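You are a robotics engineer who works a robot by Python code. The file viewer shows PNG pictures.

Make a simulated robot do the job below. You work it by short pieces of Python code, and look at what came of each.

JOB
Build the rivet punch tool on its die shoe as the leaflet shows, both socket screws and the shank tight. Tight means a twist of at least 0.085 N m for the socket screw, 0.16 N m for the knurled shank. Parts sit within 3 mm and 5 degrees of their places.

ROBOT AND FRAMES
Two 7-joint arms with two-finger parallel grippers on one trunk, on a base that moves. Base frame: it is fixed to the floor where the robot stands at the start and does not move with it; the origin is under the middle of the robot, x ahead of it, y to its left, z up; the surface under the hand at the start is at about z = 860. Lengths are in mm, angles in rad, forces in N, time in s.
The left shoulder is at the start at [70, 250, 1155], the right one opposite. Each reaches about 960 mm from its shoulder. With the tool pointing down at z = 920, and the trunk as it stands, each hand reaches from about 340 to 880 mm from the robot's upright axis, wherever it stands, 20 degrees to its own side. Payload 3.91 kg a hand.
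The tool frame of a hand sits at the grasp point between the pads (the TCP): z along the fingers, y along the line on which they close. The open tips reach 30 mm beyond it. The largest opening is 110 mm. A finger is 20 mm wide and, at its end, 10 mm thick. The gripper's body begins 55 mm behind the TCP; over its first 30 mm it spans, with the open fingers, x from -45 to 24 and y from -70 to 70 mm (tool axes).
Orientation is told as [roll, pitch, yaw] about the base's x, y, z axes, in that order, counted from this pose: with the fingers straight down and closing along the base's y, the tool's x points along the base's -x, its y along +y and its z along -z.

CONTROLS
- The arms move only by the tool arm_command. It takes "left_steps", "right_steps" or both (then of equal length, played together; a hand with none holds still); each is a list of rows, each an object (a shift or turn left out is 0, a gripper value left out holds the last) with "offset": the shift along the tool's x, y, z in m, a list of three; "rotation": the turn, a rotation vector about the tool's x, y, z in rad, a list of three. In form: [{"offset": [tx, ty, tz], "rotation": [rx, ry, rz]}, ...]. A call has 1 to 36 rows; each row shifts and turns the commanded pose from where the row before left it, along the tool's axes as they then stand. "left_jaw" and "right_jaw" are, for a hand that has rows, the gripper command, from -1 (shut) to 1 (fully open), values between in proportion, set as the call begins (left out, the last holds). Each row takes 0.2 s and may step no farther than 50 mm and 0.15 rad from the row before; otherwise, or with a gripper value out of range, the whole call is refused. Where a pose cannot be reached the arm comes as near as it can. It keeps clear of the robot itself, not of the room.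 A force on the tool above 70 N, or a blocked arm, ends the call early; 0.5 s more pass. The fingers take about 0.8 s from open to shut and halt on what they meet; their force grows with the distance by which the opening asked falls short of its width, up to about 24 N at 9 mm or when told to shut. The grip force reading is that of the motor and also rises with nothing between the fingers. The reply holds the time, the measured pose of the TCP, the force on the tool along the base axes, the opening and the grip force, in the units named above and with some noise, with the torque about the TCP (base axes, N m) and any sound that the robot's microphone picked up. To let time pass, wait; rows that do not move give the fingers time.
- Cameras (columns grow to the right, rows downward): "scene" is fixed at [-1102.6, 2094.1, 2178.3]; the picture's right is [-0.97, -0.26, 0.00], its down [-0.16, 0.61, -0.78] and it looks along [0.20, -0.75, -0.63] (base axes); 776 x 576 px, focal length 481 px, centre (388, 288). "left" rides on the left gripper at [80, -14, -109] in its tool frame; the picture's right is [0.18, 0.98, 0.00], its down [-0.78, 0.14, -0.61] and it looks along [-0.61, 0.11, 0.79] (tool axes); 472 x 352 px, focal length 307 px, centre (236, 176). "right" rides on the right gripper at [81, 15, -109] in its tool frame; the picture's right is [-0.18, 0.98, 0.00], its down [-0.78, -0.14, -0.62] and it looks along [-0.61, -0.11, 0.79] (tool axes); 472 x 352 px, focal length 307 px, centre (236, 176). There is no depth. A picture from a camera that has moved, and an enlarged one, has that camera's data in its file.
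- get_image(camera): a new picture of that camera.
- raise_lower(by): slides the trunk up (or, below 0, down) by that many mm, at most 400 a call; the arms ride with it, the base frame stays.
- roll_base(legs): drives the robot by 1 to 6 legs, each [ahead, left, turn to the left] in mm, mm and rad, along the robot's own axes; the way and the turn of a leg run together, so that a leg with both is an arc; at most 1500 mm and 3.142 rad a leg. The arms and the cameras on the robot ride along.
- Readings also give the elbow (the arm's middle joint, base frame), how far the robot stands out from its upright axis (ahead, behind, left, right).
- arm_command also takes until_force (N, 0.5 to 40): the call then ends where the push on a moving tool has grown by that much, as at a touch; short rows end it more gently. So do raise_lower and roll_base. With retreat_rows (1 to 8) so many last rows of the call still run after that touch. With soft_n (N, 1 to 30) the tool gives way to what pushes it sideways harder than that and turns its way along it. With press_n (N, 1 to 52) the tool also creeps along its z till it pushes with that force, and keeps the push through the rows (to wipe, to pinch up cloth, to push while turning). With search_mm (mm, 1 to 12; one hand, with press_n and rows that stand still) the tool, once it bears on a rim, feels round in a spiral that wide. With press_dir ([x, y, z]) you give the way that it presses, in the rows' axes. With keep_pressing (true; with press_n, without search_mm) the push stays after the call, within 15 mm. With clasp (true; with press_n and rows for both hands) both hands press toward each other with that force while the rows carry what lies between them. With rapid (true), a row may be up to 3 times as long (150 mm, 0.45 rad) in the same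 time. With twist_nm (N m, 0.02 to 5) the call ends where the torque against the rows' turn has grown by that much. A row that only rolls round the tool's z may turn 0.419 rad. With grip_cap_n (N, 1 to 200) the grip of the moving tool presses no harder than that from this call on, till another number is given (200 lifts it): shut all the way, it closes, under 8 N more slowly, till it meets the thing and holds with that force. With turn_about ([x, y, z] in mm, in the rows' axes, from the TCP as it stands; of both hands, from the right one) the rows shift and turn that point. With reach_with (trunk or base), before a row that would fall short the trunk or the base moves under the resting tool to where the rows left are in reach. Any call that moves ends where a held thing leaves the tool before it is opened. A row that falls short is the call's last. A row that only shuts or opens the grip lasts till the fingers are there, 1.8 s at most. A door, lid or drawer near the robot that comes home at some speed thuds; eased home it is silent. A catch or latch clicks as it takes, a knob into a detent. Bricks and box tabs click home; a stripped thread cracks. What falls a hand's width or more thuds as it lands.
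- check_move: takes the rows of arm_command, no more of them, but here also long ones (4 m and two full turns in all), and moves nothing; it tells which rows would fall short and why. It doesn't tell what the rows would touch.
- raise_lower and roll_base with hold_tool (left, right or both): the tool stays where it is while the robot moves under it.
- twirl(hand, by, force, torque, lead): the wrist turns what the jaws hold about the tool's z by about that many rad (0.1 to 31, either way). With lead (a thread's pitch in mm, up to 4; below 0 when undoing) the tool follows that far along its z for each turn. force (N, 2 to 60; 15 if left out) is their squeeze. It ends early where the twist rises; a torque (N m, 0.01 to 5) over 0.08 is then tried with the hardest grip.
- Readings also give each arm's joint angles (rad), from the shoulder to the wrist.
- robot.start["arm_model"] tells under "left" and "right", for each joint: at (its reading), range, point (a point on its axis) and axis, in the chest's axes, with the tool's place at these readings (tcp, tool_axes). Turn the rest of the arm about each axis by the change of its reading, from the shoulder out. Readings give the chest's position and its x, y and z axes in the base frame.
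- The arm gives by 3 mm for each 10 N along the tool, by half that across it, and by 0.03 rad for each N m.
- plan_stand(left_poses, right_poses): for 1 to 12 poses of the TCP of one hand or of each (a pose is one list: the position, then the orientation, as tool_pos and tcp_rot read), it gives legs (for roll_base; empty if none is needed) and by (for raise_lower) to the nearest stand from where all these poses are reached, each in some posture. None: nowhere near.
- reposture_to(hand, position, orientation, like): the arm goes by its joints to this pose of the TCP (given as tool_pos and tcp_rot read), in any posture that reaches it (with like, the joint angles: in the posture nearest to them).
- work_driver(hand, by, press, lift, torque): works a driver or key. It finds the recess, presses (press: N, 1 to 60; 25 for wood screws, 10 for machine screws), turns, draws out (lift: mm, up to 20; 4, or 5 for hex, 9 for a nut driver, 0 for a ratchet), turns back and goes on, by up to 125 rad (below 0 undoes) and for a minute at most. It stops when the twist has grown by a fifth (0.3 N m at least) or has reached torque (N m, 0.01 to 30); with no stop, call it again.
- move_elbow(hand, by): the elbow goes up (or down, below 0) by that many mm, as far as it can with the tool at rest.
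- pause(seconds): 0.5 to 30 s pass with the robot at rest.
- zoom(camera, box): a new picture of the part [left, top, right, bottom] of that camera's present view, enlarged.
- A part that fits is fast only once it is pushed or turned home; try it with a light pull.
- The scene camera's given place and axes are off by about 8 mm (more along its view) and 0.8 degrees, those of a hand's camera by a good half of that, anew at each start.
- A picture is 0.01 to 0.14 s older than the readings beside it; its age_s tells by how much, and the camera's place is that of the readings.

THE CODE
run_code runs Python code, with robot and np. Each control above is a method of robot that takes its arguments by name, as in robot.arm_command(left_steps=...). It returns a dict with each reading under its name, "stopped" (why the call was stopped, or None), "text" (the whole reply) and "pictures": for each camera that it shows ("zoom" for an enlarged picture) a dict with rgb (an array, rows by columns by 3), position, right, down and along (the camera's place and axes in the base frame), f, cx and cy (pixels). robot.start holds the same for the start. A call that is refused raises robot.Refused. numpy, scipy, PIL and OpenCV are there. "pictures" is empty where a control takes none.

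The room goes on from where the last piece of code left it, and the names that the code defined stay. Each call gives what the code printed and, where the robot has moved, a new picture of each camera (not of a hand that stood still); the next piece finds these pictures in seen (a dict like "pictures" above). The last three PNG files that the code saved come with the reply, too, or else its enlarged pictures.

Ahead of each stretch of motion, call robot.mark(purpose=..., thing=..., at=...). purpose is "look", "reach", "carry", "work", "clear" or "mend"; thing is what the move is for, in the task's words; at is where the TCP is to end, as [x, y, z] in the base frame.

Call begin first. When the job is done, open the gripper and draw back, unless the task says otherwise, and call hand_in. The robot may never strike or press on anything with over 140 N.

Request:
begin()

```text
The code runs in /workdir/runs/start0.
clock: 0.0
left_tool_pos: [550.4, 429.0, 1245.7]
left_tcp_rot: [0.0, 0.0, 0.002]
left_force: [0.1, 0.4, 0.5]
left_moment: [0.03, -0.03, 0.03]
left_width: 109.8
left_grasp_force: 0.1
left_joint angles: [-0.412, 2.302, 0.592, 1.536, 2.227, -1.639, 0.356]
left_elbow: [196.0, 538.3, 1401.8]
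right_tool_pos: [422.8, -42.1, 1252.1]
right_tcp_rot: [0.0, 0.002, 0.0]
right_force: [-1.0, 0.5, -0.1]
right_moment: [-0.02, -0.01, -0.01]
right_width: 109.7
right_grasp_force: 0.1
right_joint angles: [1.878, 0.361, -1.108, 1.847, -1.098, 2.009, -1.48]
right_elbow: [429.6, -376.7, 1276.2]
trunk travel left (down, up): [-590.0, 350.0]
robot x, y, heading: [2.2, 1.3, -0.002]
stands out: [601.0, 290.0, 626.0, 449.0]
chest position: [4.1, 0.9, 1154.7]
chest axes: [[1.0, 0.0, -0.0035], [0.0, 1.0, -0.0012], [0.0035, 0.0012, 1.0]]
at 0 s; pictures: scene, right, left
```

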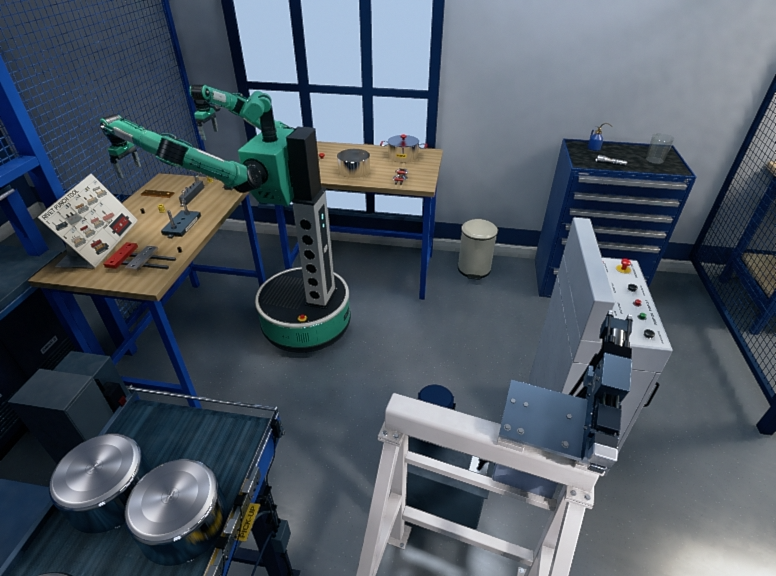

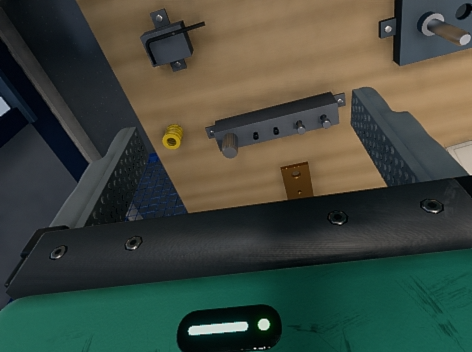

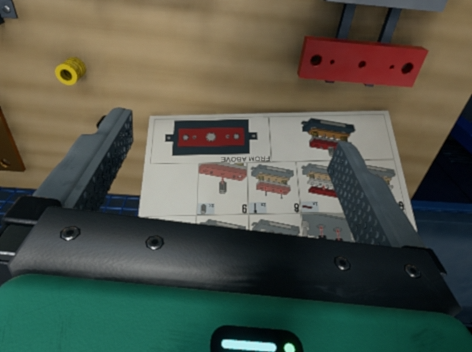

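```python
from PIL import Image
import cv2
def save(p,name,scale=1):
    im=Image.fromarray(p['rgb'])
    if scale!=1: im=im.resize((int(im.width*scale),int(im.height*scale)),Image.LANCZOS)
    im.save(name)
print(robot.start.keys())
print(robot.start['arm_model'])
for k,p in robot.start['pictures'].items():
    print(k,{a:b for a,b in p.items() if a!='rgb'})
z1=robot.zoom(camera='scene',box=[30,165,150,275])['pictures']['zoom']
print({a:b for a,b in z1.items() if a!='rgb'},z1['rgb'].shape)
save(z1,'a.png',1.5)
z2=robot.zoom(camera='scene',box=[95,165,225,280])['pictures']['zoom']
save(z2,'b.png',1.5)
```

```text
dict_keys(['stopped', 'text', 'clock', 'left_tool_pos', 'left_tcp_rot', 'left_force', 'left_moment', 'left_width', 'left_grasp_force', 'left_joint angles', 'left_elbow', 'right_tool_pos', 'right_tcp_rot', 'right_force', 'right_moment', 'right_width', 'right_grasp_force', 'right_joint angles', 'right_elbow', 'trunk travel left (down, up)', 'robot x, y, heading', 'stands out', 'chest position', 'chest axes', 'pictures', 'arm_model'])
{'left': {'at': [-0.41155, 2.30174, 0.59219, 1.53641, 2.22704, -1.63799, 0.35605], 'range': [[-1.15192, 2.96706], [-0.40143, 2.56563], [-2.56563, 2.56563], [0.03491, 2.51327], [-2.86234, 2.86234], [-2.00713, 2.00713], [-3.00197, 3.00197]], 'point': [[65.9, 173.1, 0.8], [65.9, 248.7, 0.9], [97.7, 337.9, 74.5], [190.4, 538.8, 247.3], [305.8, 512.8, 268.2], [541.0, 425.5, 286.5], [541.4, 425.6, 231.5]], 'axis': [[0.0, -1.0, -0.0012], [0.9179, 0.0005, -0.3968], [-0.2649, -0.7439, -0.6136], [0.2672, 0.5548, -0.7879], [-0.9351, 0.3469, -0.0729], [-0.3475, -0.9377, -0.0038], [-0.0066, -0.0016, 1.0]], 'slides': [False, False, False, False, False, False, False], 'tcp': [542.3, 425.8, 96.5], 'tool_axes': [[-1.0, -0.001, -0.0066], [-0.001, 1.0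, 0.0016], [0.0066, 0.0016, -1.0]]}, 'right': {'at': [1.8778, 0.36093, -1.10759, 1.84726, -1.09834, 2.00905, -1.47917], 'range': [[-1.15192, 2.96706], [-0.40143, 2.56563], [-2.56563, 2.56563], [0.03491, 2.51327], [-2.86234, 2.86234], [-2.00713, 2.00713], [-3.00197, 3.00197]], 'point': [[65.9, -175.7, 0.4], [65.9, -251.3, 0.3], [172.8, -293.8, 34.5], [425.6, -376.0, 124.9], [433.5, -271.6, 183.6], [412.1, -44.8, 290.6], [412.5, -44.8, 235.6]], 'axis': [[0.0, -1.0, -0.0012], [0.3055, 0.0011, -0.9522], [0.8908, -0.3535, 0.2854], [-0.4236, -0.419, 0.8031], [-0.085, 0.9011, 0.4253], [-0.9958, -0.0911, -0.0061], [0.006, 0.0016, -1.0]], 'slides': [False, False, False, False, False, False, False], 'tcp': [413.3, -44.6, 100.6], 'tool_axes': [[-1.0, 0.0004, -0.006], [0.0004, 1.0, 0.0016], [0.006, 0.0016, -1.0]]}}
scene {'position': array([-1102.6,  2094.1,  2178.3]), 'right': array([-0.9664, -0.2571,  0.    ]), 'down': array([-0.1623,  0.6099, -0.7757]), 'along': array([ 0.1994, -0.7496, -0.6312]), 'f': 481.4, 'cx': 388.0, 'cy': 288.0, 'age_s': 0.113}
right {'position': array([ 341. ,  -25.8, 1360.5]), 'right': array([1.785e-01, 9.839e-01, 3.000e-04]), 'down': array([ 0.7758, -0.1409,  0.6151]), 'along': array([ 0.6052, -0.1096, -0.7885]), 'f': 307.0, 'cx': 236.0, 'cy': 176.0, 'age_s': 0.103}
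left {'position': array([ 470.8,  413.2, 1355.4]), 'right': array([-1.795e-01,  9.837e-01,  2.000e-04]), 'down': array([0.7756, 0.1413, 0.6153]), 'along': array([ 0.6052,  0.1107, -0.7884]), 'f': 307.0, 'cx': 236.0, 'cy': 176.0, 'age_s': 0.1}
{'position': array([-1102.6,  2094.1,  2178.3]), 'right': array([-0.9664, -0.2571,  0.    ]), 'down': array([-0.1623,  0.6099, -0.7757]), 'along': array([ 0.1994, -0.7496, -0.6312]), 'f': 2520.8, 'cx': 1948.4, 'cy': 644.1, 'age_s': 0.113} (576, 776, 3)
at 0 s; pictures: a.png, b.png
```

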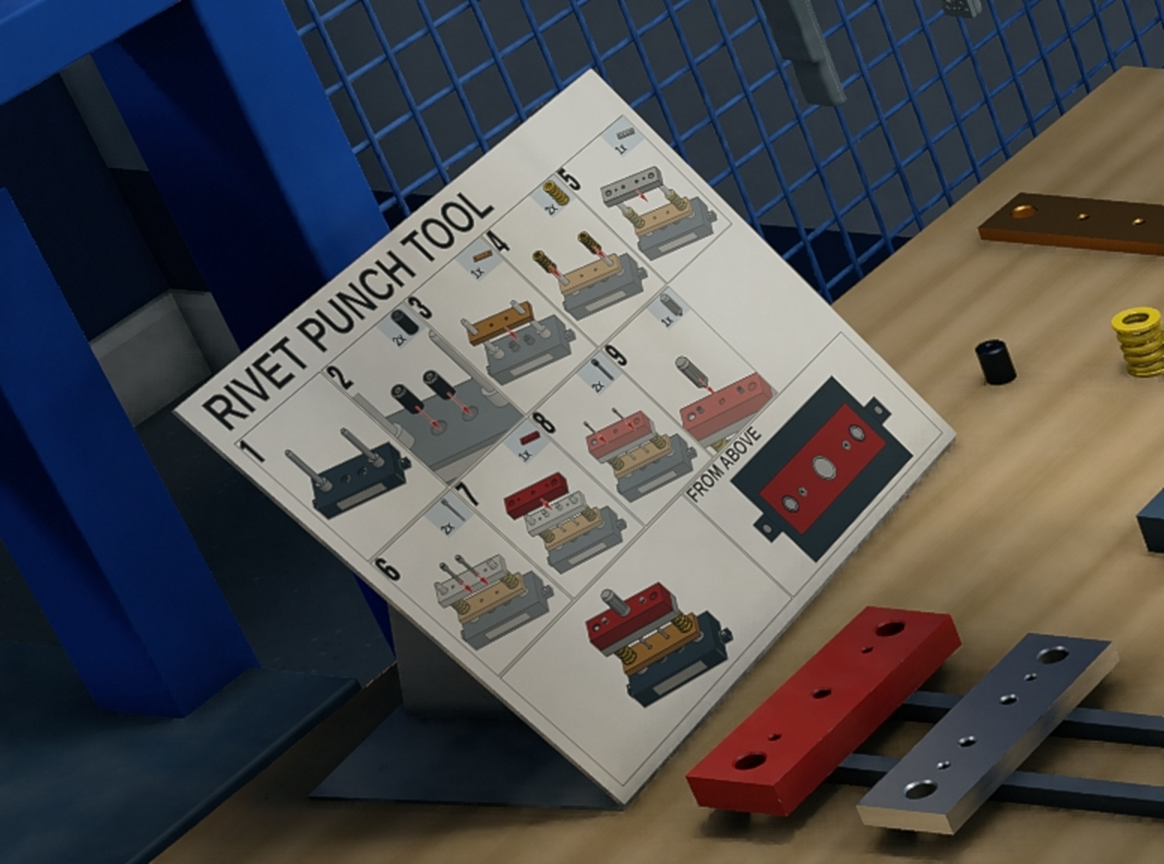

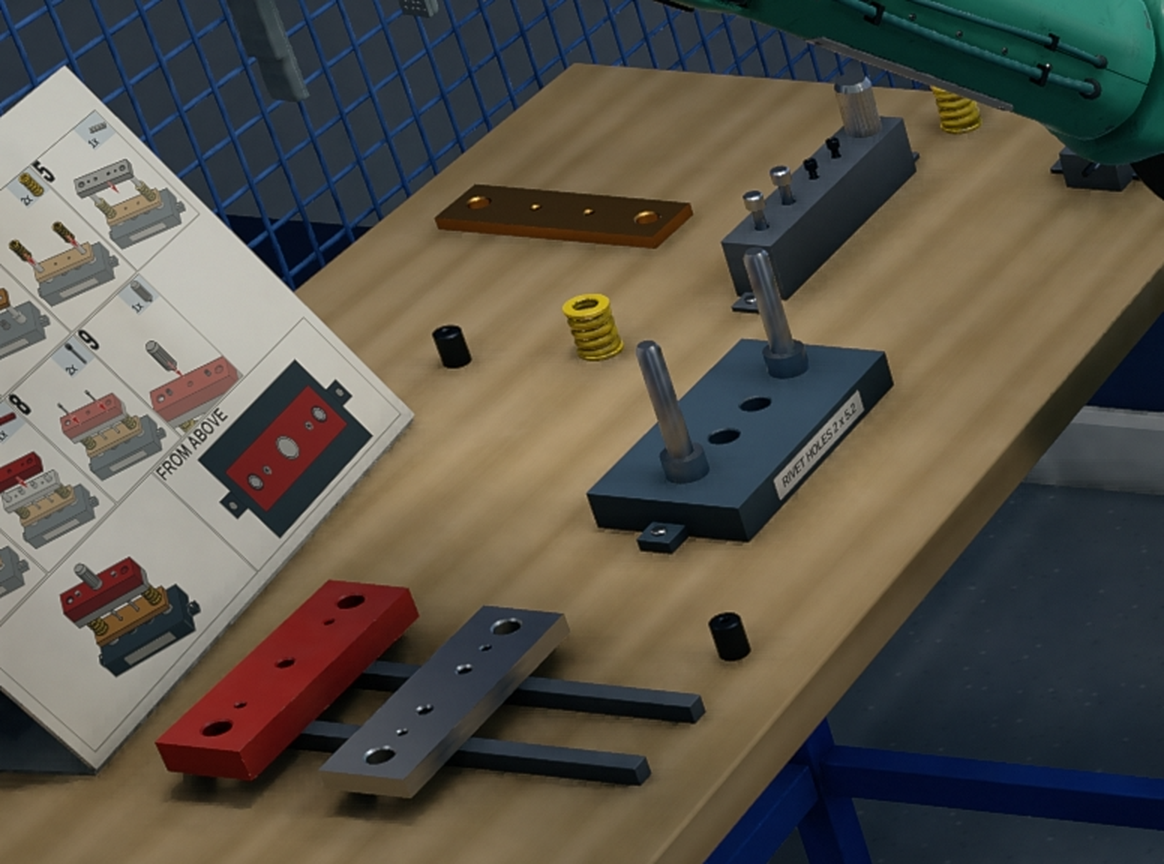

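```python
def Z(cam,box): return robot.zoom(camera=cam,box=box)['pictures']['zoom']
def ray(p,u,v):
    d=p['along']+p['right']*(u-p['cx'])/p['f']+p['down']*(v-p['cy'])/p['f']
    return d/np.linalg.norm(d)
def hit(p,u,v,z):
    d=ray(p,u,v); t=(z-p['position'][2])/d[2]; return p['position']+t*d
def proj(p,X):
    d=np.asarray(X,float)-p['position']; w=d@p['along']
    return np.stack([p['cx']+p['f']*(d@p['right'])/w,p['cy']+p['f']*(d@p['down'])/w],-1)
# leaflet corners in z1
c=np.array([[174,412],[590,68],[957,436],[625,803]])/1.5
H=cv2.getPerspectiveTransform(c.astype('f'),np.array([[0,0],[1500,0],[1500,1300],[0,1300]],'f'))
acc=[]
for i in range(6):
    zz=Z('scene',[30,165,150,275]); acc.append(zz['rgb'].astype(float))
im=np.mean(acc,0).astype('uint8')
Image.fromarray(cv2.warpPerspective(im,H,(1500,1300),flags=cv2.INTER_CUBIC)).save('a.png')
save(Z('scene',[55,185,115,230]),'b.png',1.5)
save(Z('left',[130,100,420,260]),'c.png',2)
```

```text
at 0 s; pictures: a.png, b.png, c.png
```

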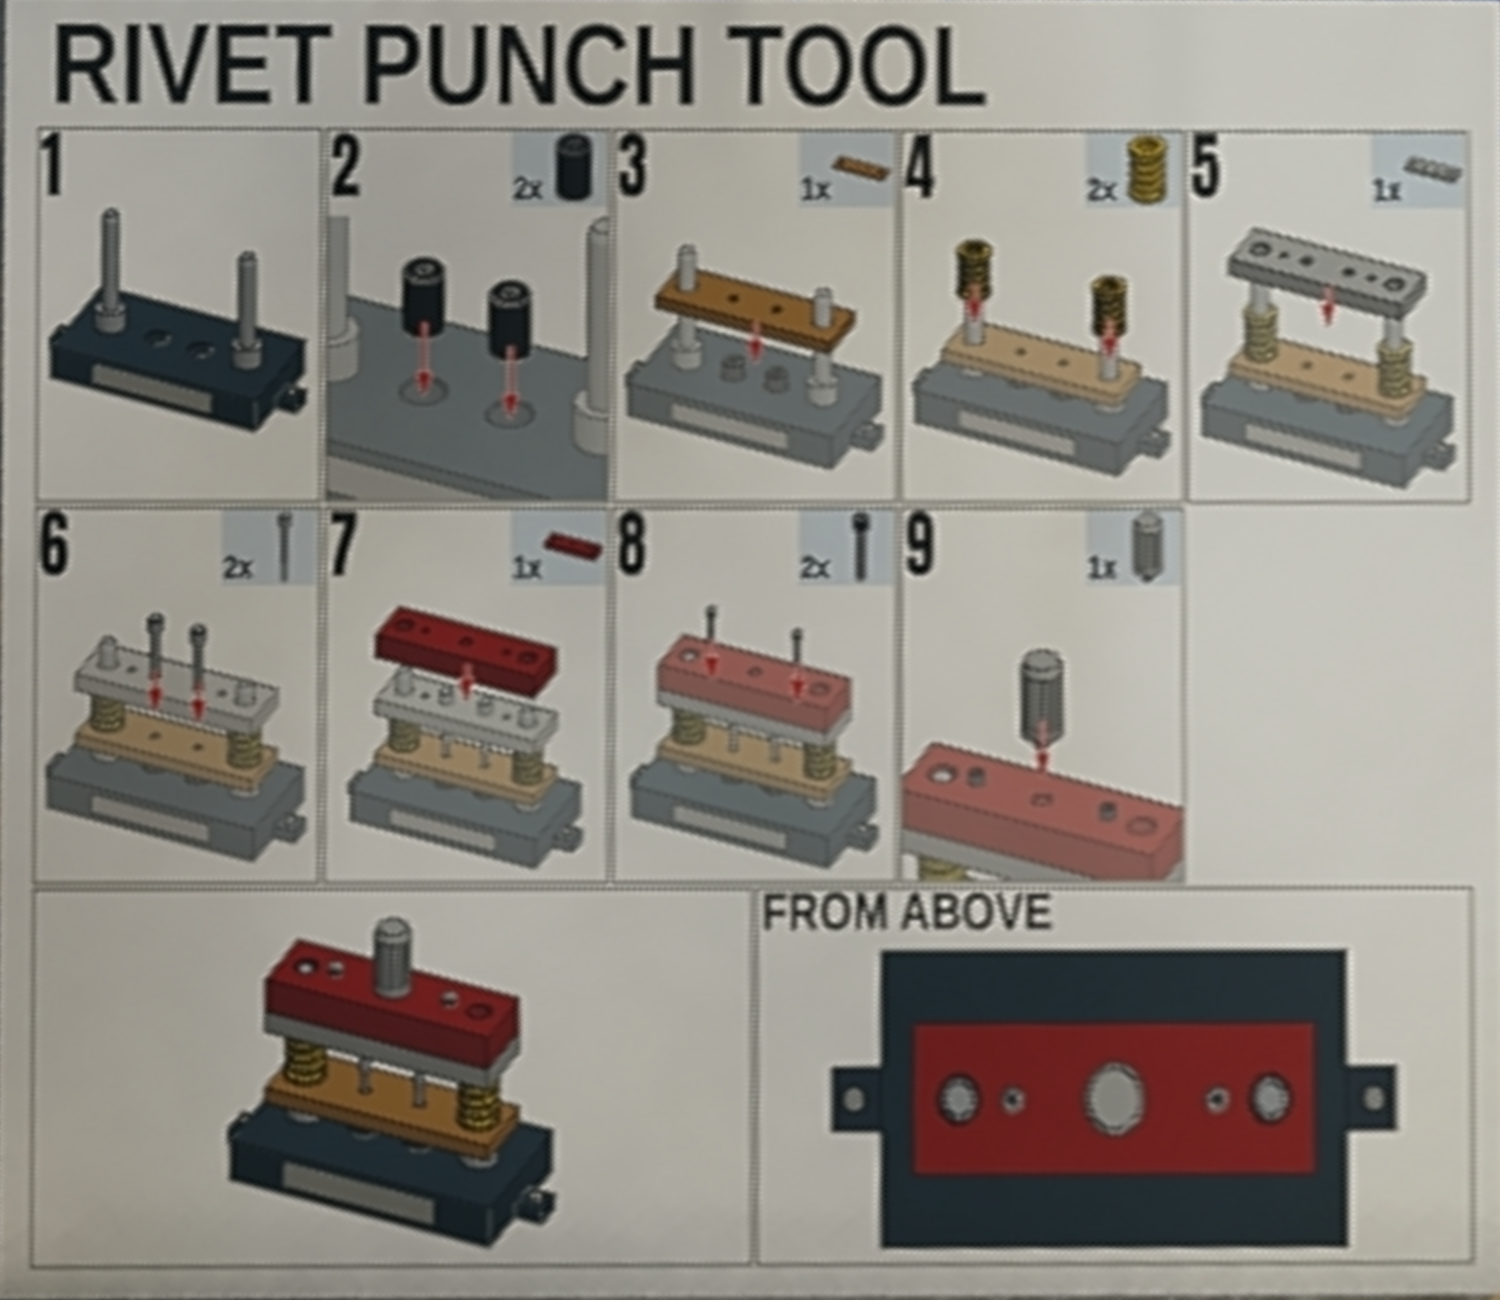

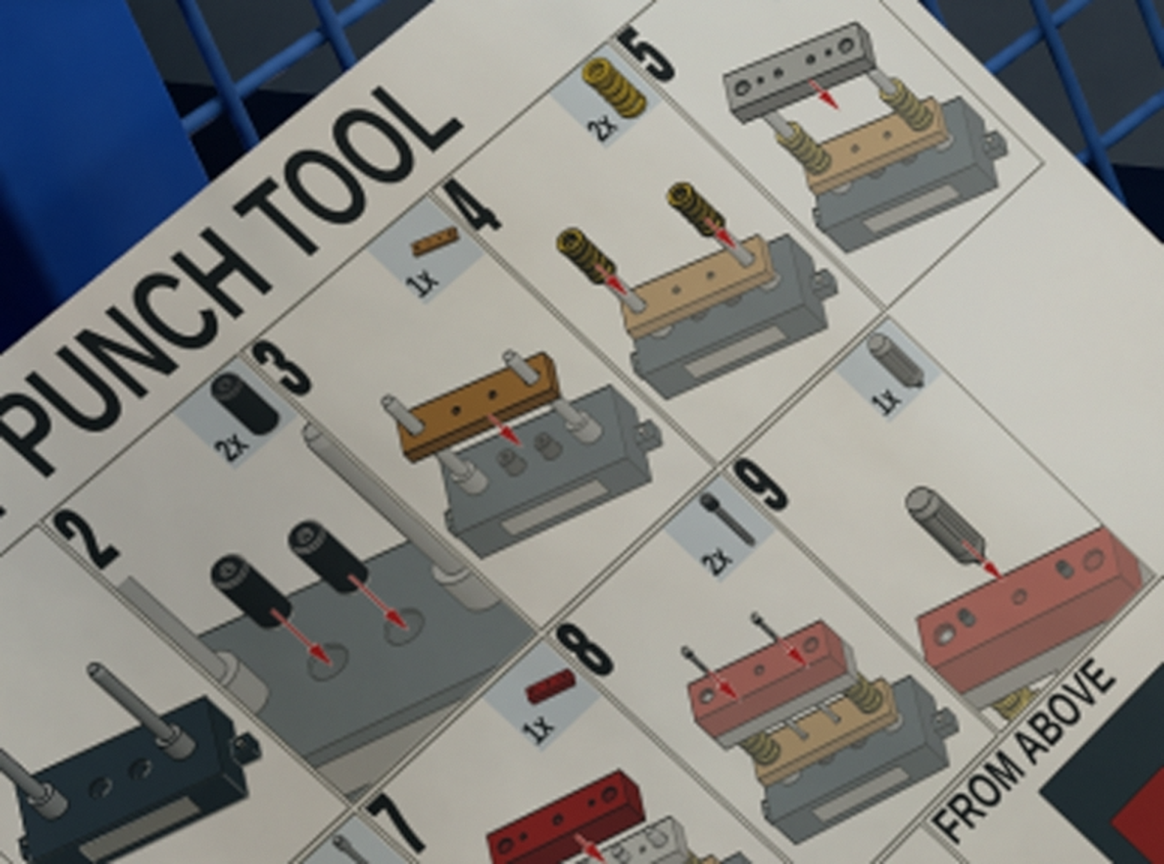

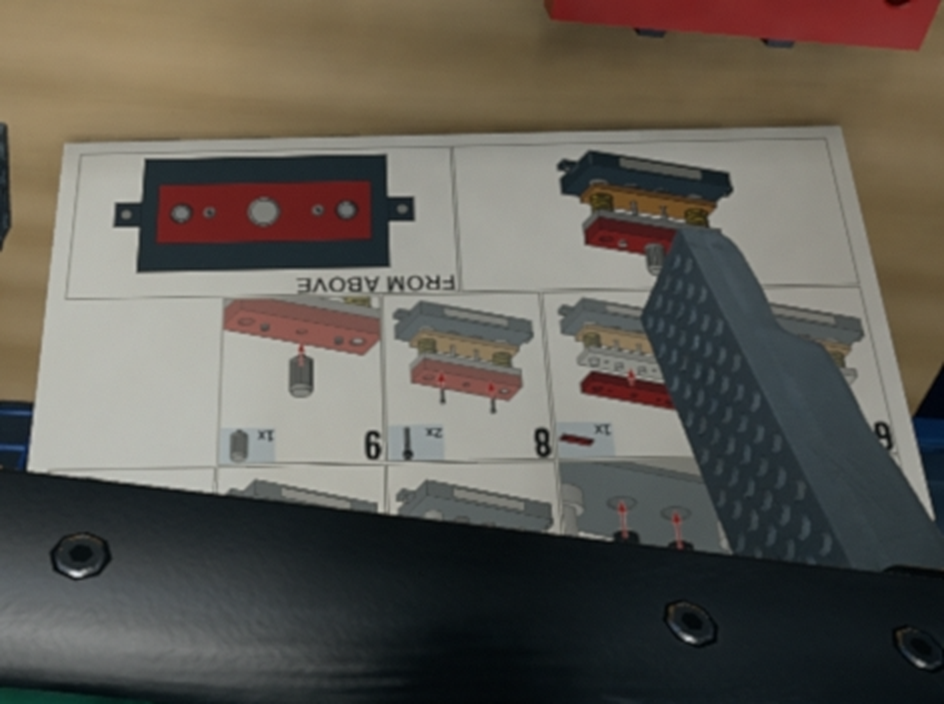

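```python
zr1=Z('right',[195,70,355,190]); save(zr1,'a.png',2.5)
zr2=Z('right',[115,0,235,90]); save(zr2,'b.png',2.5)
zr3=Z('right',[360,0,472,84]); save(zr3,'c.png',2.5)
print(zr1['rgb'].shape)
```

```text
(352, 472, 3)
at 0 s; pictures: a.png, b.png, c.png
```

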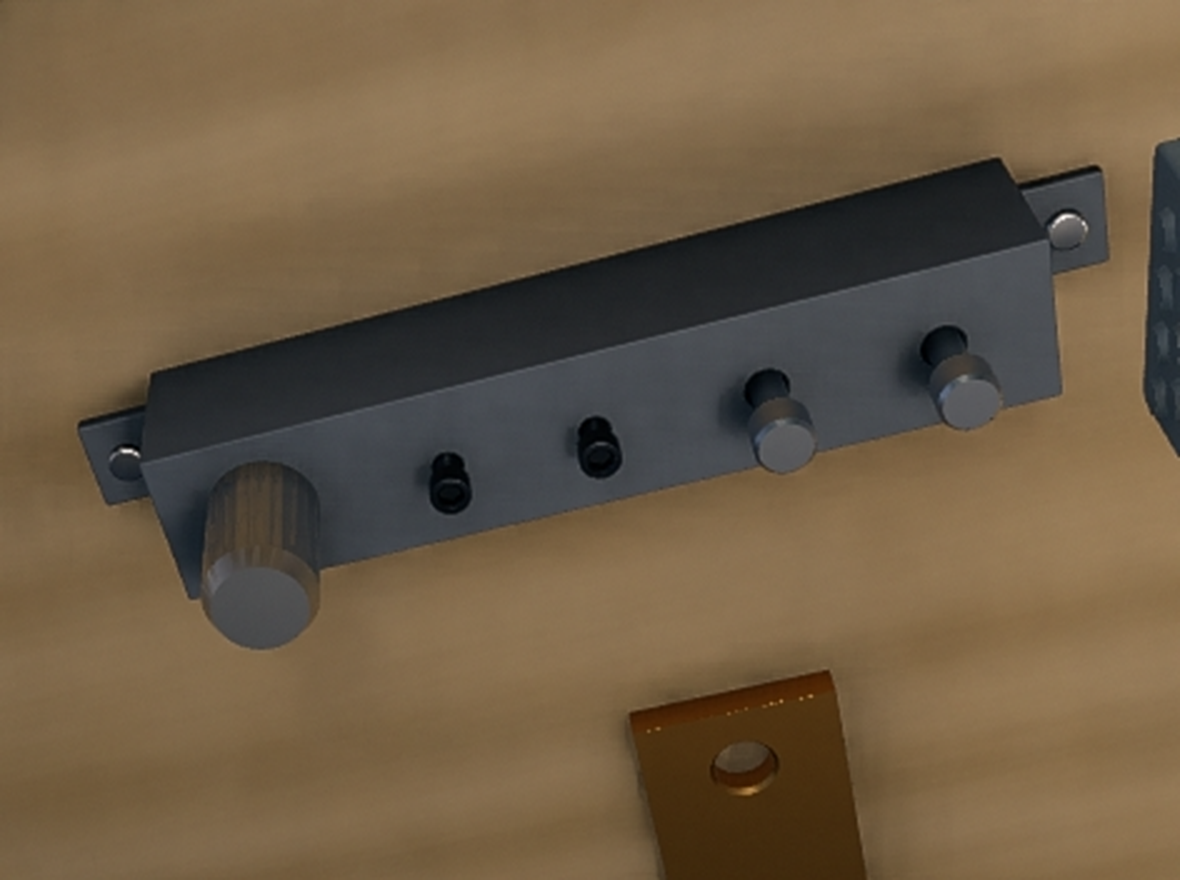

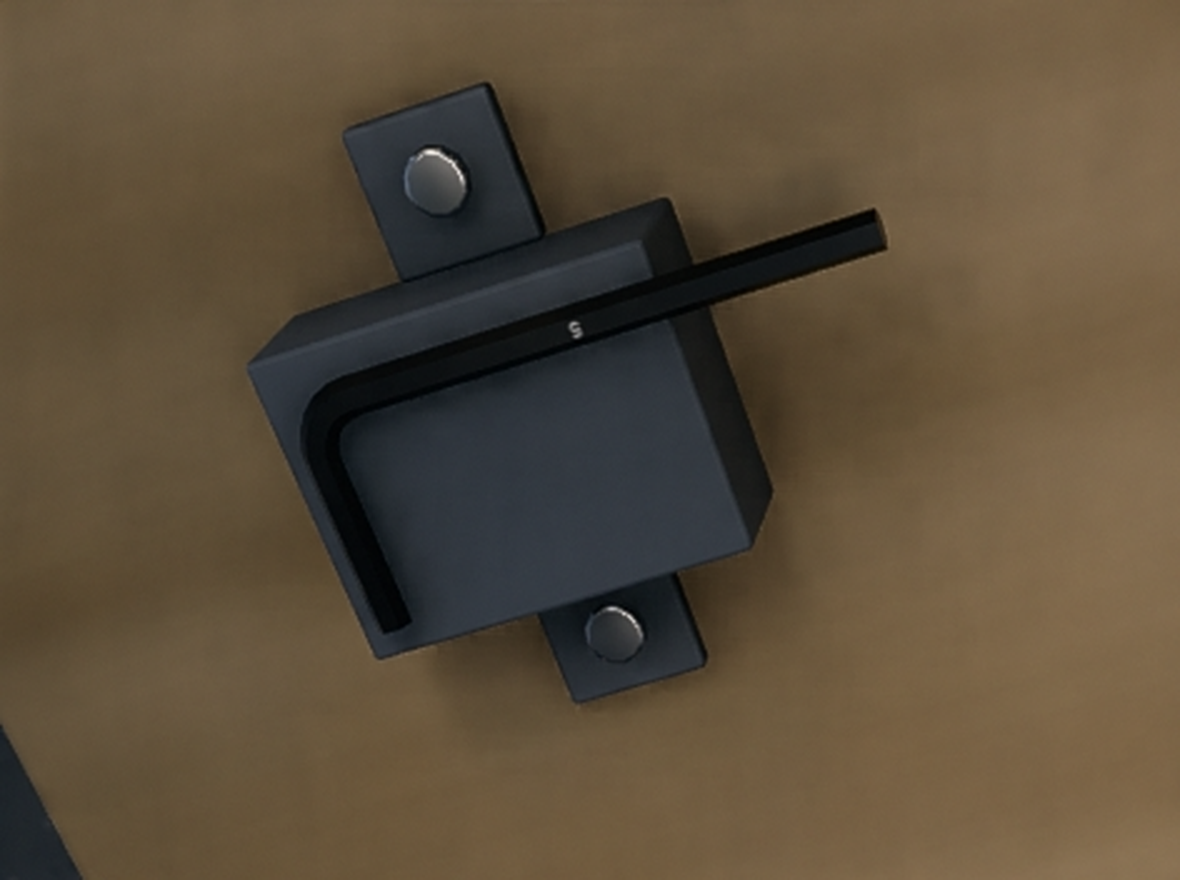

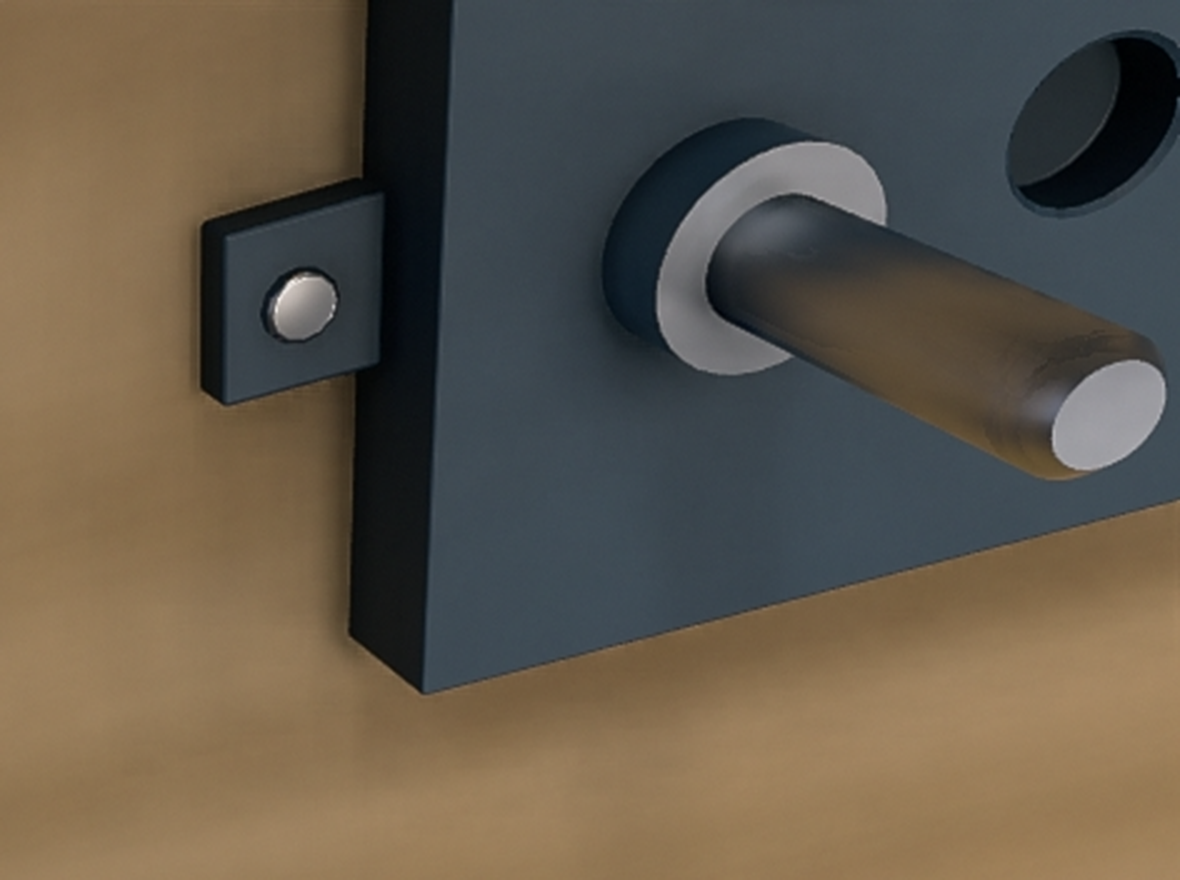

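```python
zs1=Z('scene',[150,185,210,240]); save(zs1,'a.png',1.5)
zs2=Z('scene',[165,165,235,210]); save(zs2,'b.png',1.5)
zs3=Z('scene',[100,230,190,280]); save(zs3,'c.png',1.5)
```

```text
at 0 s; pictures: a.png, b.png, c.png
```

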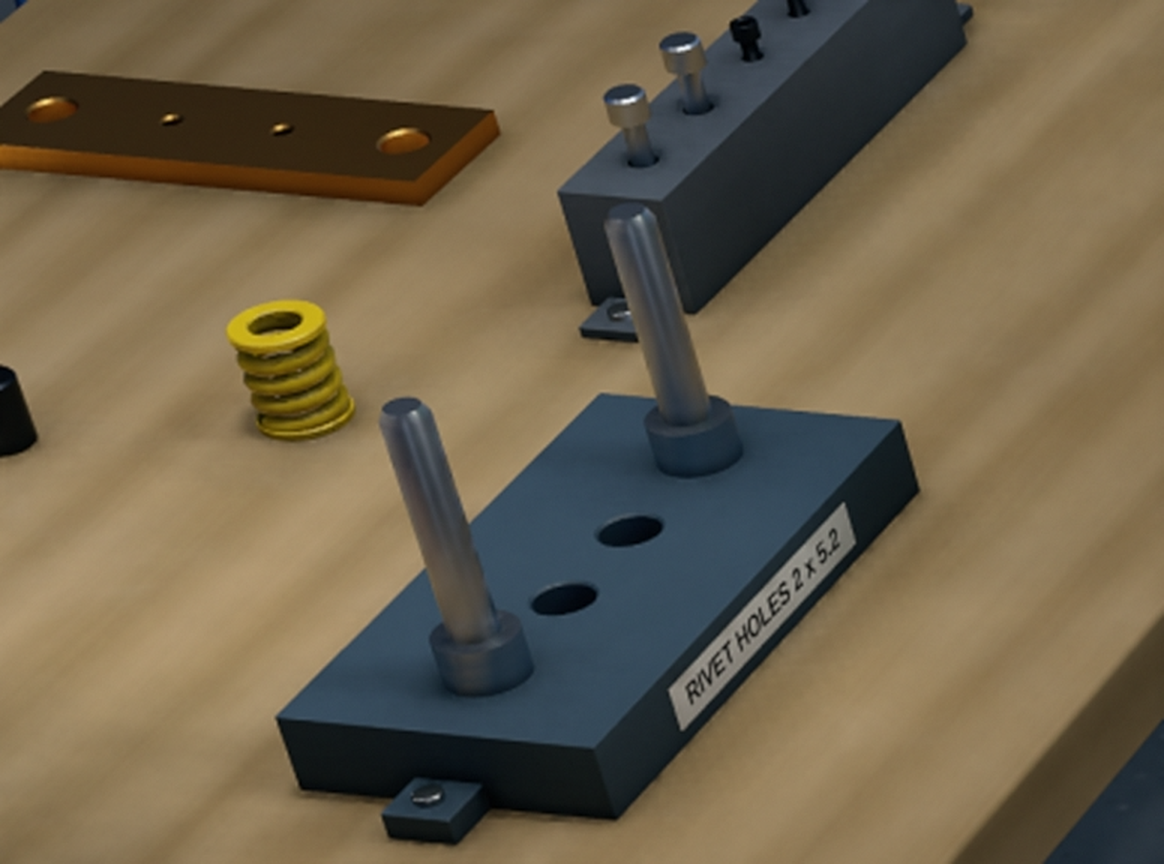

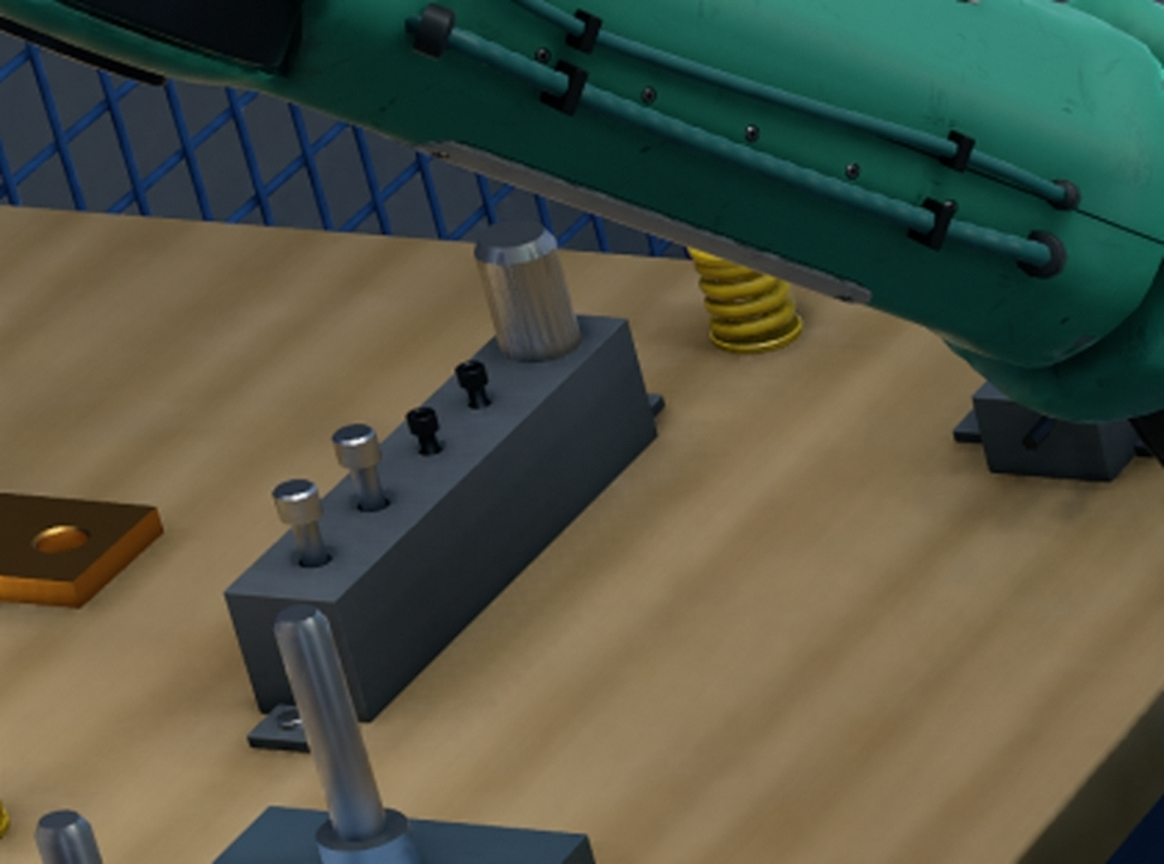

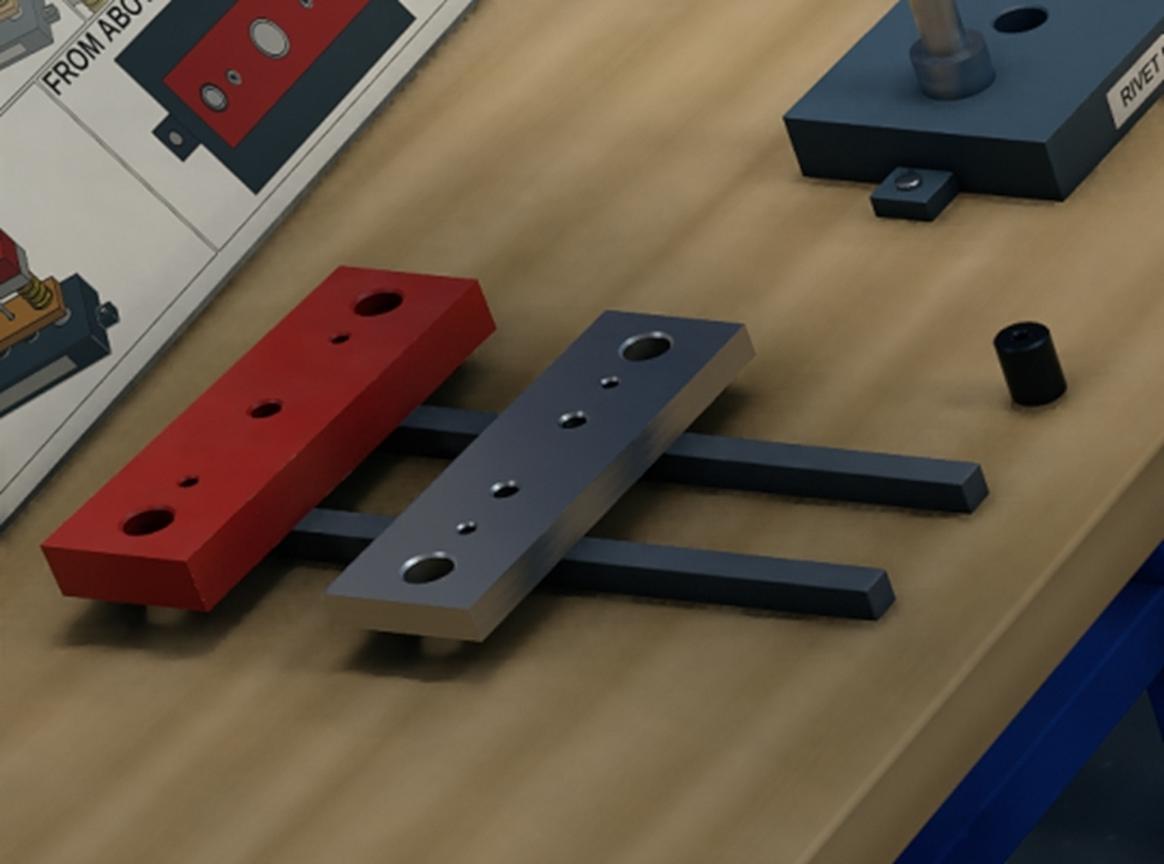

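```python
np.set_printoptions(precision=2,suppress=True,linewidth=150)
def tri(obs):
    A=np.zeros((3,3));b=np.zeros(3)
    for p,u,v in obs:
        d=ray(p,u,v);M=np.eye(3)-np.outer(d,d);A+=M;b+=M@p['position']
    X=np.linalg.solve(A,b)
    return X,[np.linalg.norm(np.cross(X-p['position'],ray(p,u,v))) for p,u,v in obs]
s=1.5
for n,(u,v),z in [('btnA base',(455,360),860),('btnB base',(733,650),860),('spr1 base',(599,348),860),('spr2 base',(960,124),860),('shoe c1',(598,528),860),('shoe c2',(750,541),860),('shoe c3',(893,384),860),('brown1',(438,229),860),('brown2',(657,247),860),('brown3',(693,213),860),('rail end',(699,723),860),('rail2',(644,785),860),('table edge',(700,860),860),('table edge',(1160,290),860),('table c',(577,64),860),('leaf1',(97,770),860),('leaf2',(413,418),860)]:
    print(n,hit(z2,u/s,v/s,z))
print('postR top',tri([(zs1,629/1.5,212/1.5),(zr3,1109/2.5,415/2.5)]))
print('hole R',tri([(zs1,630/1.5,530/1.5),(zr3,1098/2.5,124/2.5)]))
print('shoe corner',tri([(zs1,602/1.5,394/1.5),(zr3,425/2.5,693/2.5)]))
print('punch1',tri([(zs1,624/1.5,93/1.5),(zr1,969/2.5,401/2.5)]))
print('punch2',tri([(zs1,680/1.5,41/1.5),(zr1,784/2.5,445/2.5)]))
print('rack c',tri([(zs1,559/1.5,192/1.5),(zr1,1061/2.5,393/2.5)]))
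print('rack c',tri([(zs1,663/1.5,199/1.5),(zr1,1048/2.5,241/2.5)]))
print('brown hole',tri([(zs1,403/1.5,140/1.5),(zr1,745/2.5,768/2.5)]))
print('shank',tri([(zs2,514/1.5,237/1.5),(zr1,259/2.5,607/2.5)]))
zl1=Z('left',[290,0,450,110]); save(zl1,'a.png',2.5)
zl2=Z('left',[0,0,130,100]); save(zl2,'b.png',2.5)
zr4=Z('right',[135,105,215,165]); save(zr4,'c.png',2.5)
```

```text
btnA base [748.37 249.39 860.  ]
btnB base [346.2  516.95 860.  ]
spr1 base [659.23 208.2  860.  ]
spr2 base [ 595.55 -170.89  860.  ]
shoe c1 [515.87 414.91 860.  ]
shoe c2 [408.73 402.76 860.  ]
shoe c3 [427.75 198.52 860.  ]
brown1 [884.73  84.79 860.  ]
brown2 [708.02  66.75 860.  ]
brown3 [713.31  13.03 860.  ]
rail end [320.65 591.95 860.  ]
rail2 [315.29 656.66 860.  ]
table edge [239.22 712.61 860.  ]
table edge [311.36  28.62 860.  ]
table c [ 954.41 -185.65  860.  ]
leaf1 [646.53 729.05 860.  ]
leaf2 [726.06 325.5  860.  ]
postR top (array([485.84, 226.64, 971.27]), [np.float64(0.43880542893937763), np.float64(0.43880542893942903)])
hole R (array([481.07, 274.98, 879.55]), [np.float64(1.0620391901404365), np.float64(1.0620391901404043)])
shoe corner (array([543.65, 197.34, 878.45]), [np.float64(0.47580555853643325), np.float64(0.47580555853666845)])
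punch1 (array([601.75,  75.19, 921.74]), [np.float64(0.6129399928568711), np.float64(0.6129399928571759)])
punch2 (array([605.86,  34.89, 921.13]), [np.float64(0.568903520747842), np.float64(0.5689035207476124)])
rack c (array([618.74, 102.06, 894.97]), [np.float64(0.09682812186101943), np.float64(0.09682812186127954)])
rack c (array([579.64,  98.2 , 895.61]), [np.float64(0.24543237652438926), np.float64(0.24543237652434363)])
brown hole (array([744.24,  27.17, 859.54]), [np.float64(0.15707009580109096), np.float64(0.15707009580103629)])
shank (array([618.32, -86.4 , 933.97]), [np.float64(0.027778589364502854), np.float64(0.027778589364771532)])
at 0 s; pictures: a.png, b.png, c.png
```

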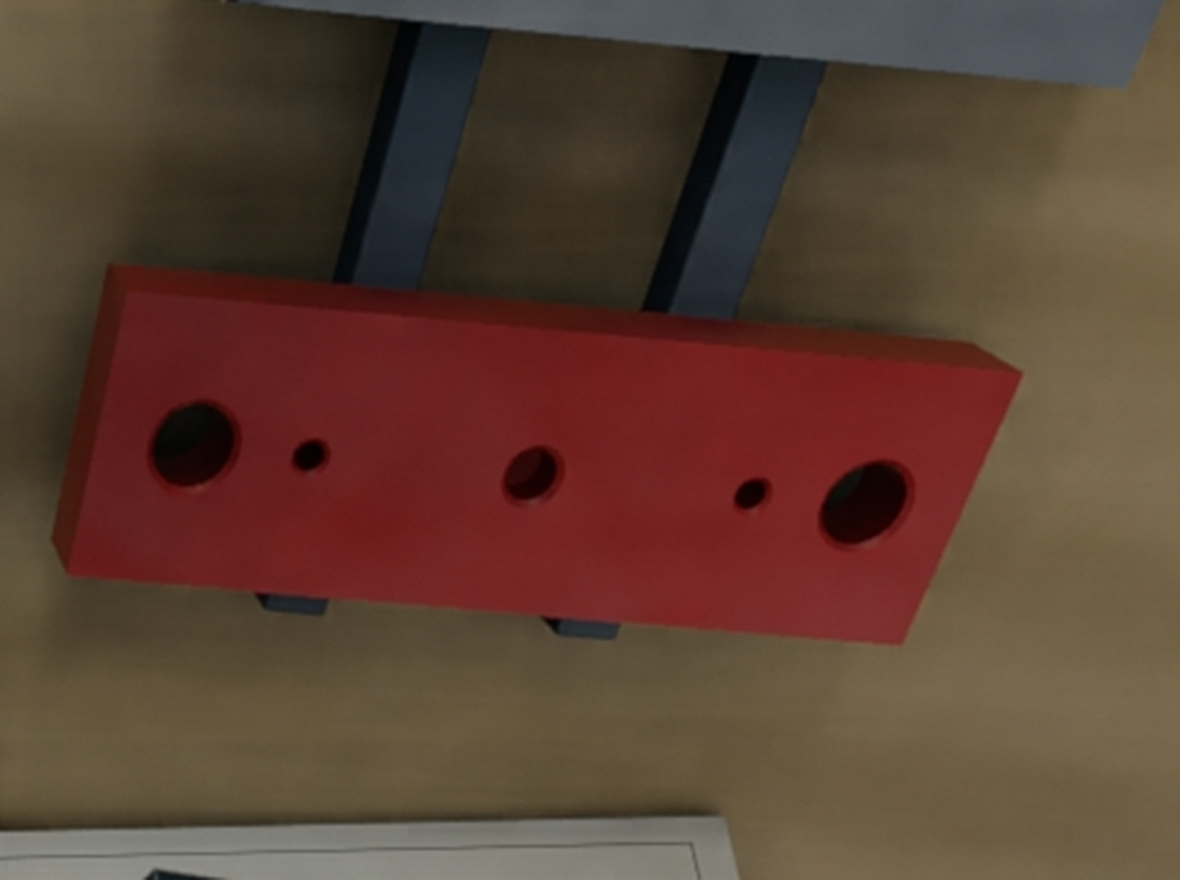

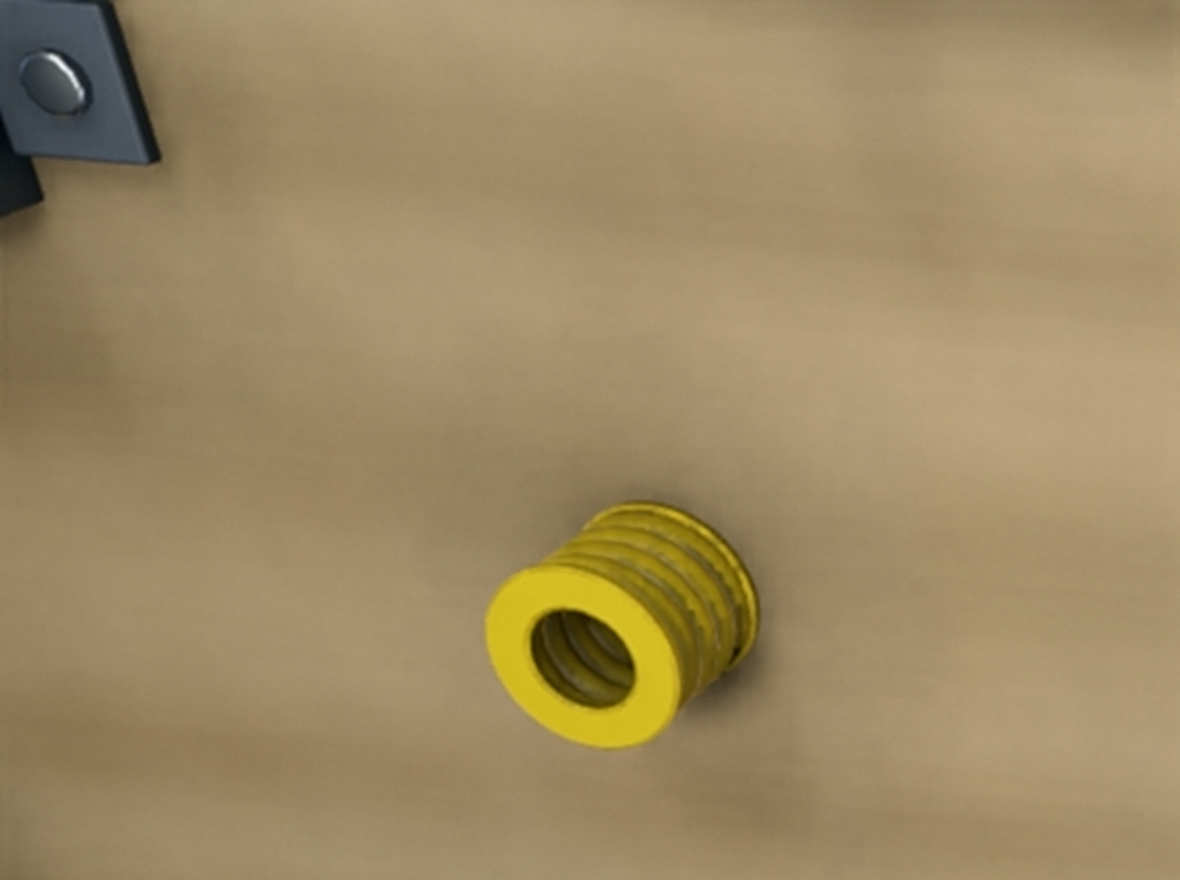

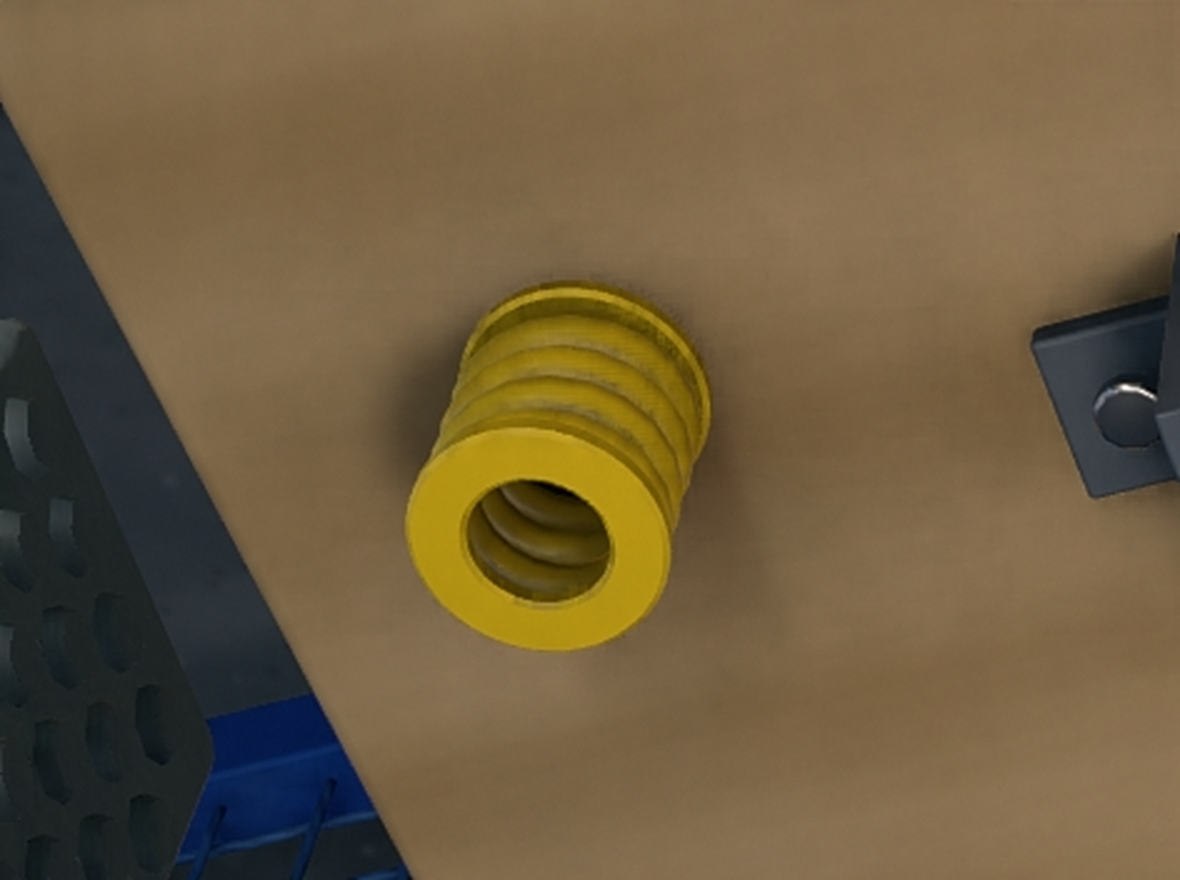

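```python
r=robot.get_image(camera='left'); print(r.keys()); print(r['text'])
for i in range(5):
    r=robot.get_image(camera='left'); p=r['pictures']['left']; print(p['position'],p['along']*1000,p['right']*1000)
zg=Z('scene',[85,110,175,185]); save(zg,'a.png',1.5)
zg2=Z('scene',[170,75,250,140]); save(zg2,'b.png',1.5)
print('red c',tri([(zs3,265/1.5,409/1.5),(zl1,533/2.5,475/2.5)]))
print('red hR',tri([(zs3,378/1.5,302/1.5),(zl1,194/2.5,444/2.5)]))
print('red hL',tri([(zs3,148/1.5,521/1.5),(zl1,865/2.5,504/2.5)]))
print('spr1',tri([(zs1,277/1.5,323/1.5),(zl2,583/2.5,657/2.5)]))
print([a for a in dir(robot) if not a.startswith('_')])
save(robot.get_image(camera='left')['pictures']['left'],'c.png',2.5)
```

```text
dict_keys(['stopped', 'text', 'taken', 'pictures'])
taken
[ 470.8  413.2 1355.4] [ 605.2  110.7 -788.4] [-179.5  983.7    0.2]
[ 470.8  413.2 1355.4] [ 605.2  110.7 -788.4] [-179.5  983.7    0.2]
[ 470.8  413.2 1355.4] [ 605.2  110.7 -788.4] [-179.5  983.7    0.2]
[ 470.8  413.2 1355.4] [ 605.2  110.7 -788.4] [-179.5  983.7    0.2]
[ 470.8  413.2 1355.4] [ 605.2  110.7 -788.4] [-179.5  983.7    0.2]
red c (array([585.39, 628.34, 882.8 ]), [np.float64(2.2017425552265424), np.float64(2.2017425552265766)])
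red hR (array([592.21, 557.82, 881.99]), [np.float64(2.1469698734534957), np.float64(2.146969873453139)])
red hL (array([578.43, 698.29, 883.36]), [np.float64(2.245347996886497), np.float64(2.245347996886892)])
spr1 (array([686.72, 179.51, 875.02]), [np.float64(1.7986347212227458), np.float64(1.798634721222859)])
['Refused', 'start']
at 0 s; pictures: a.png, b.png, c.png
```

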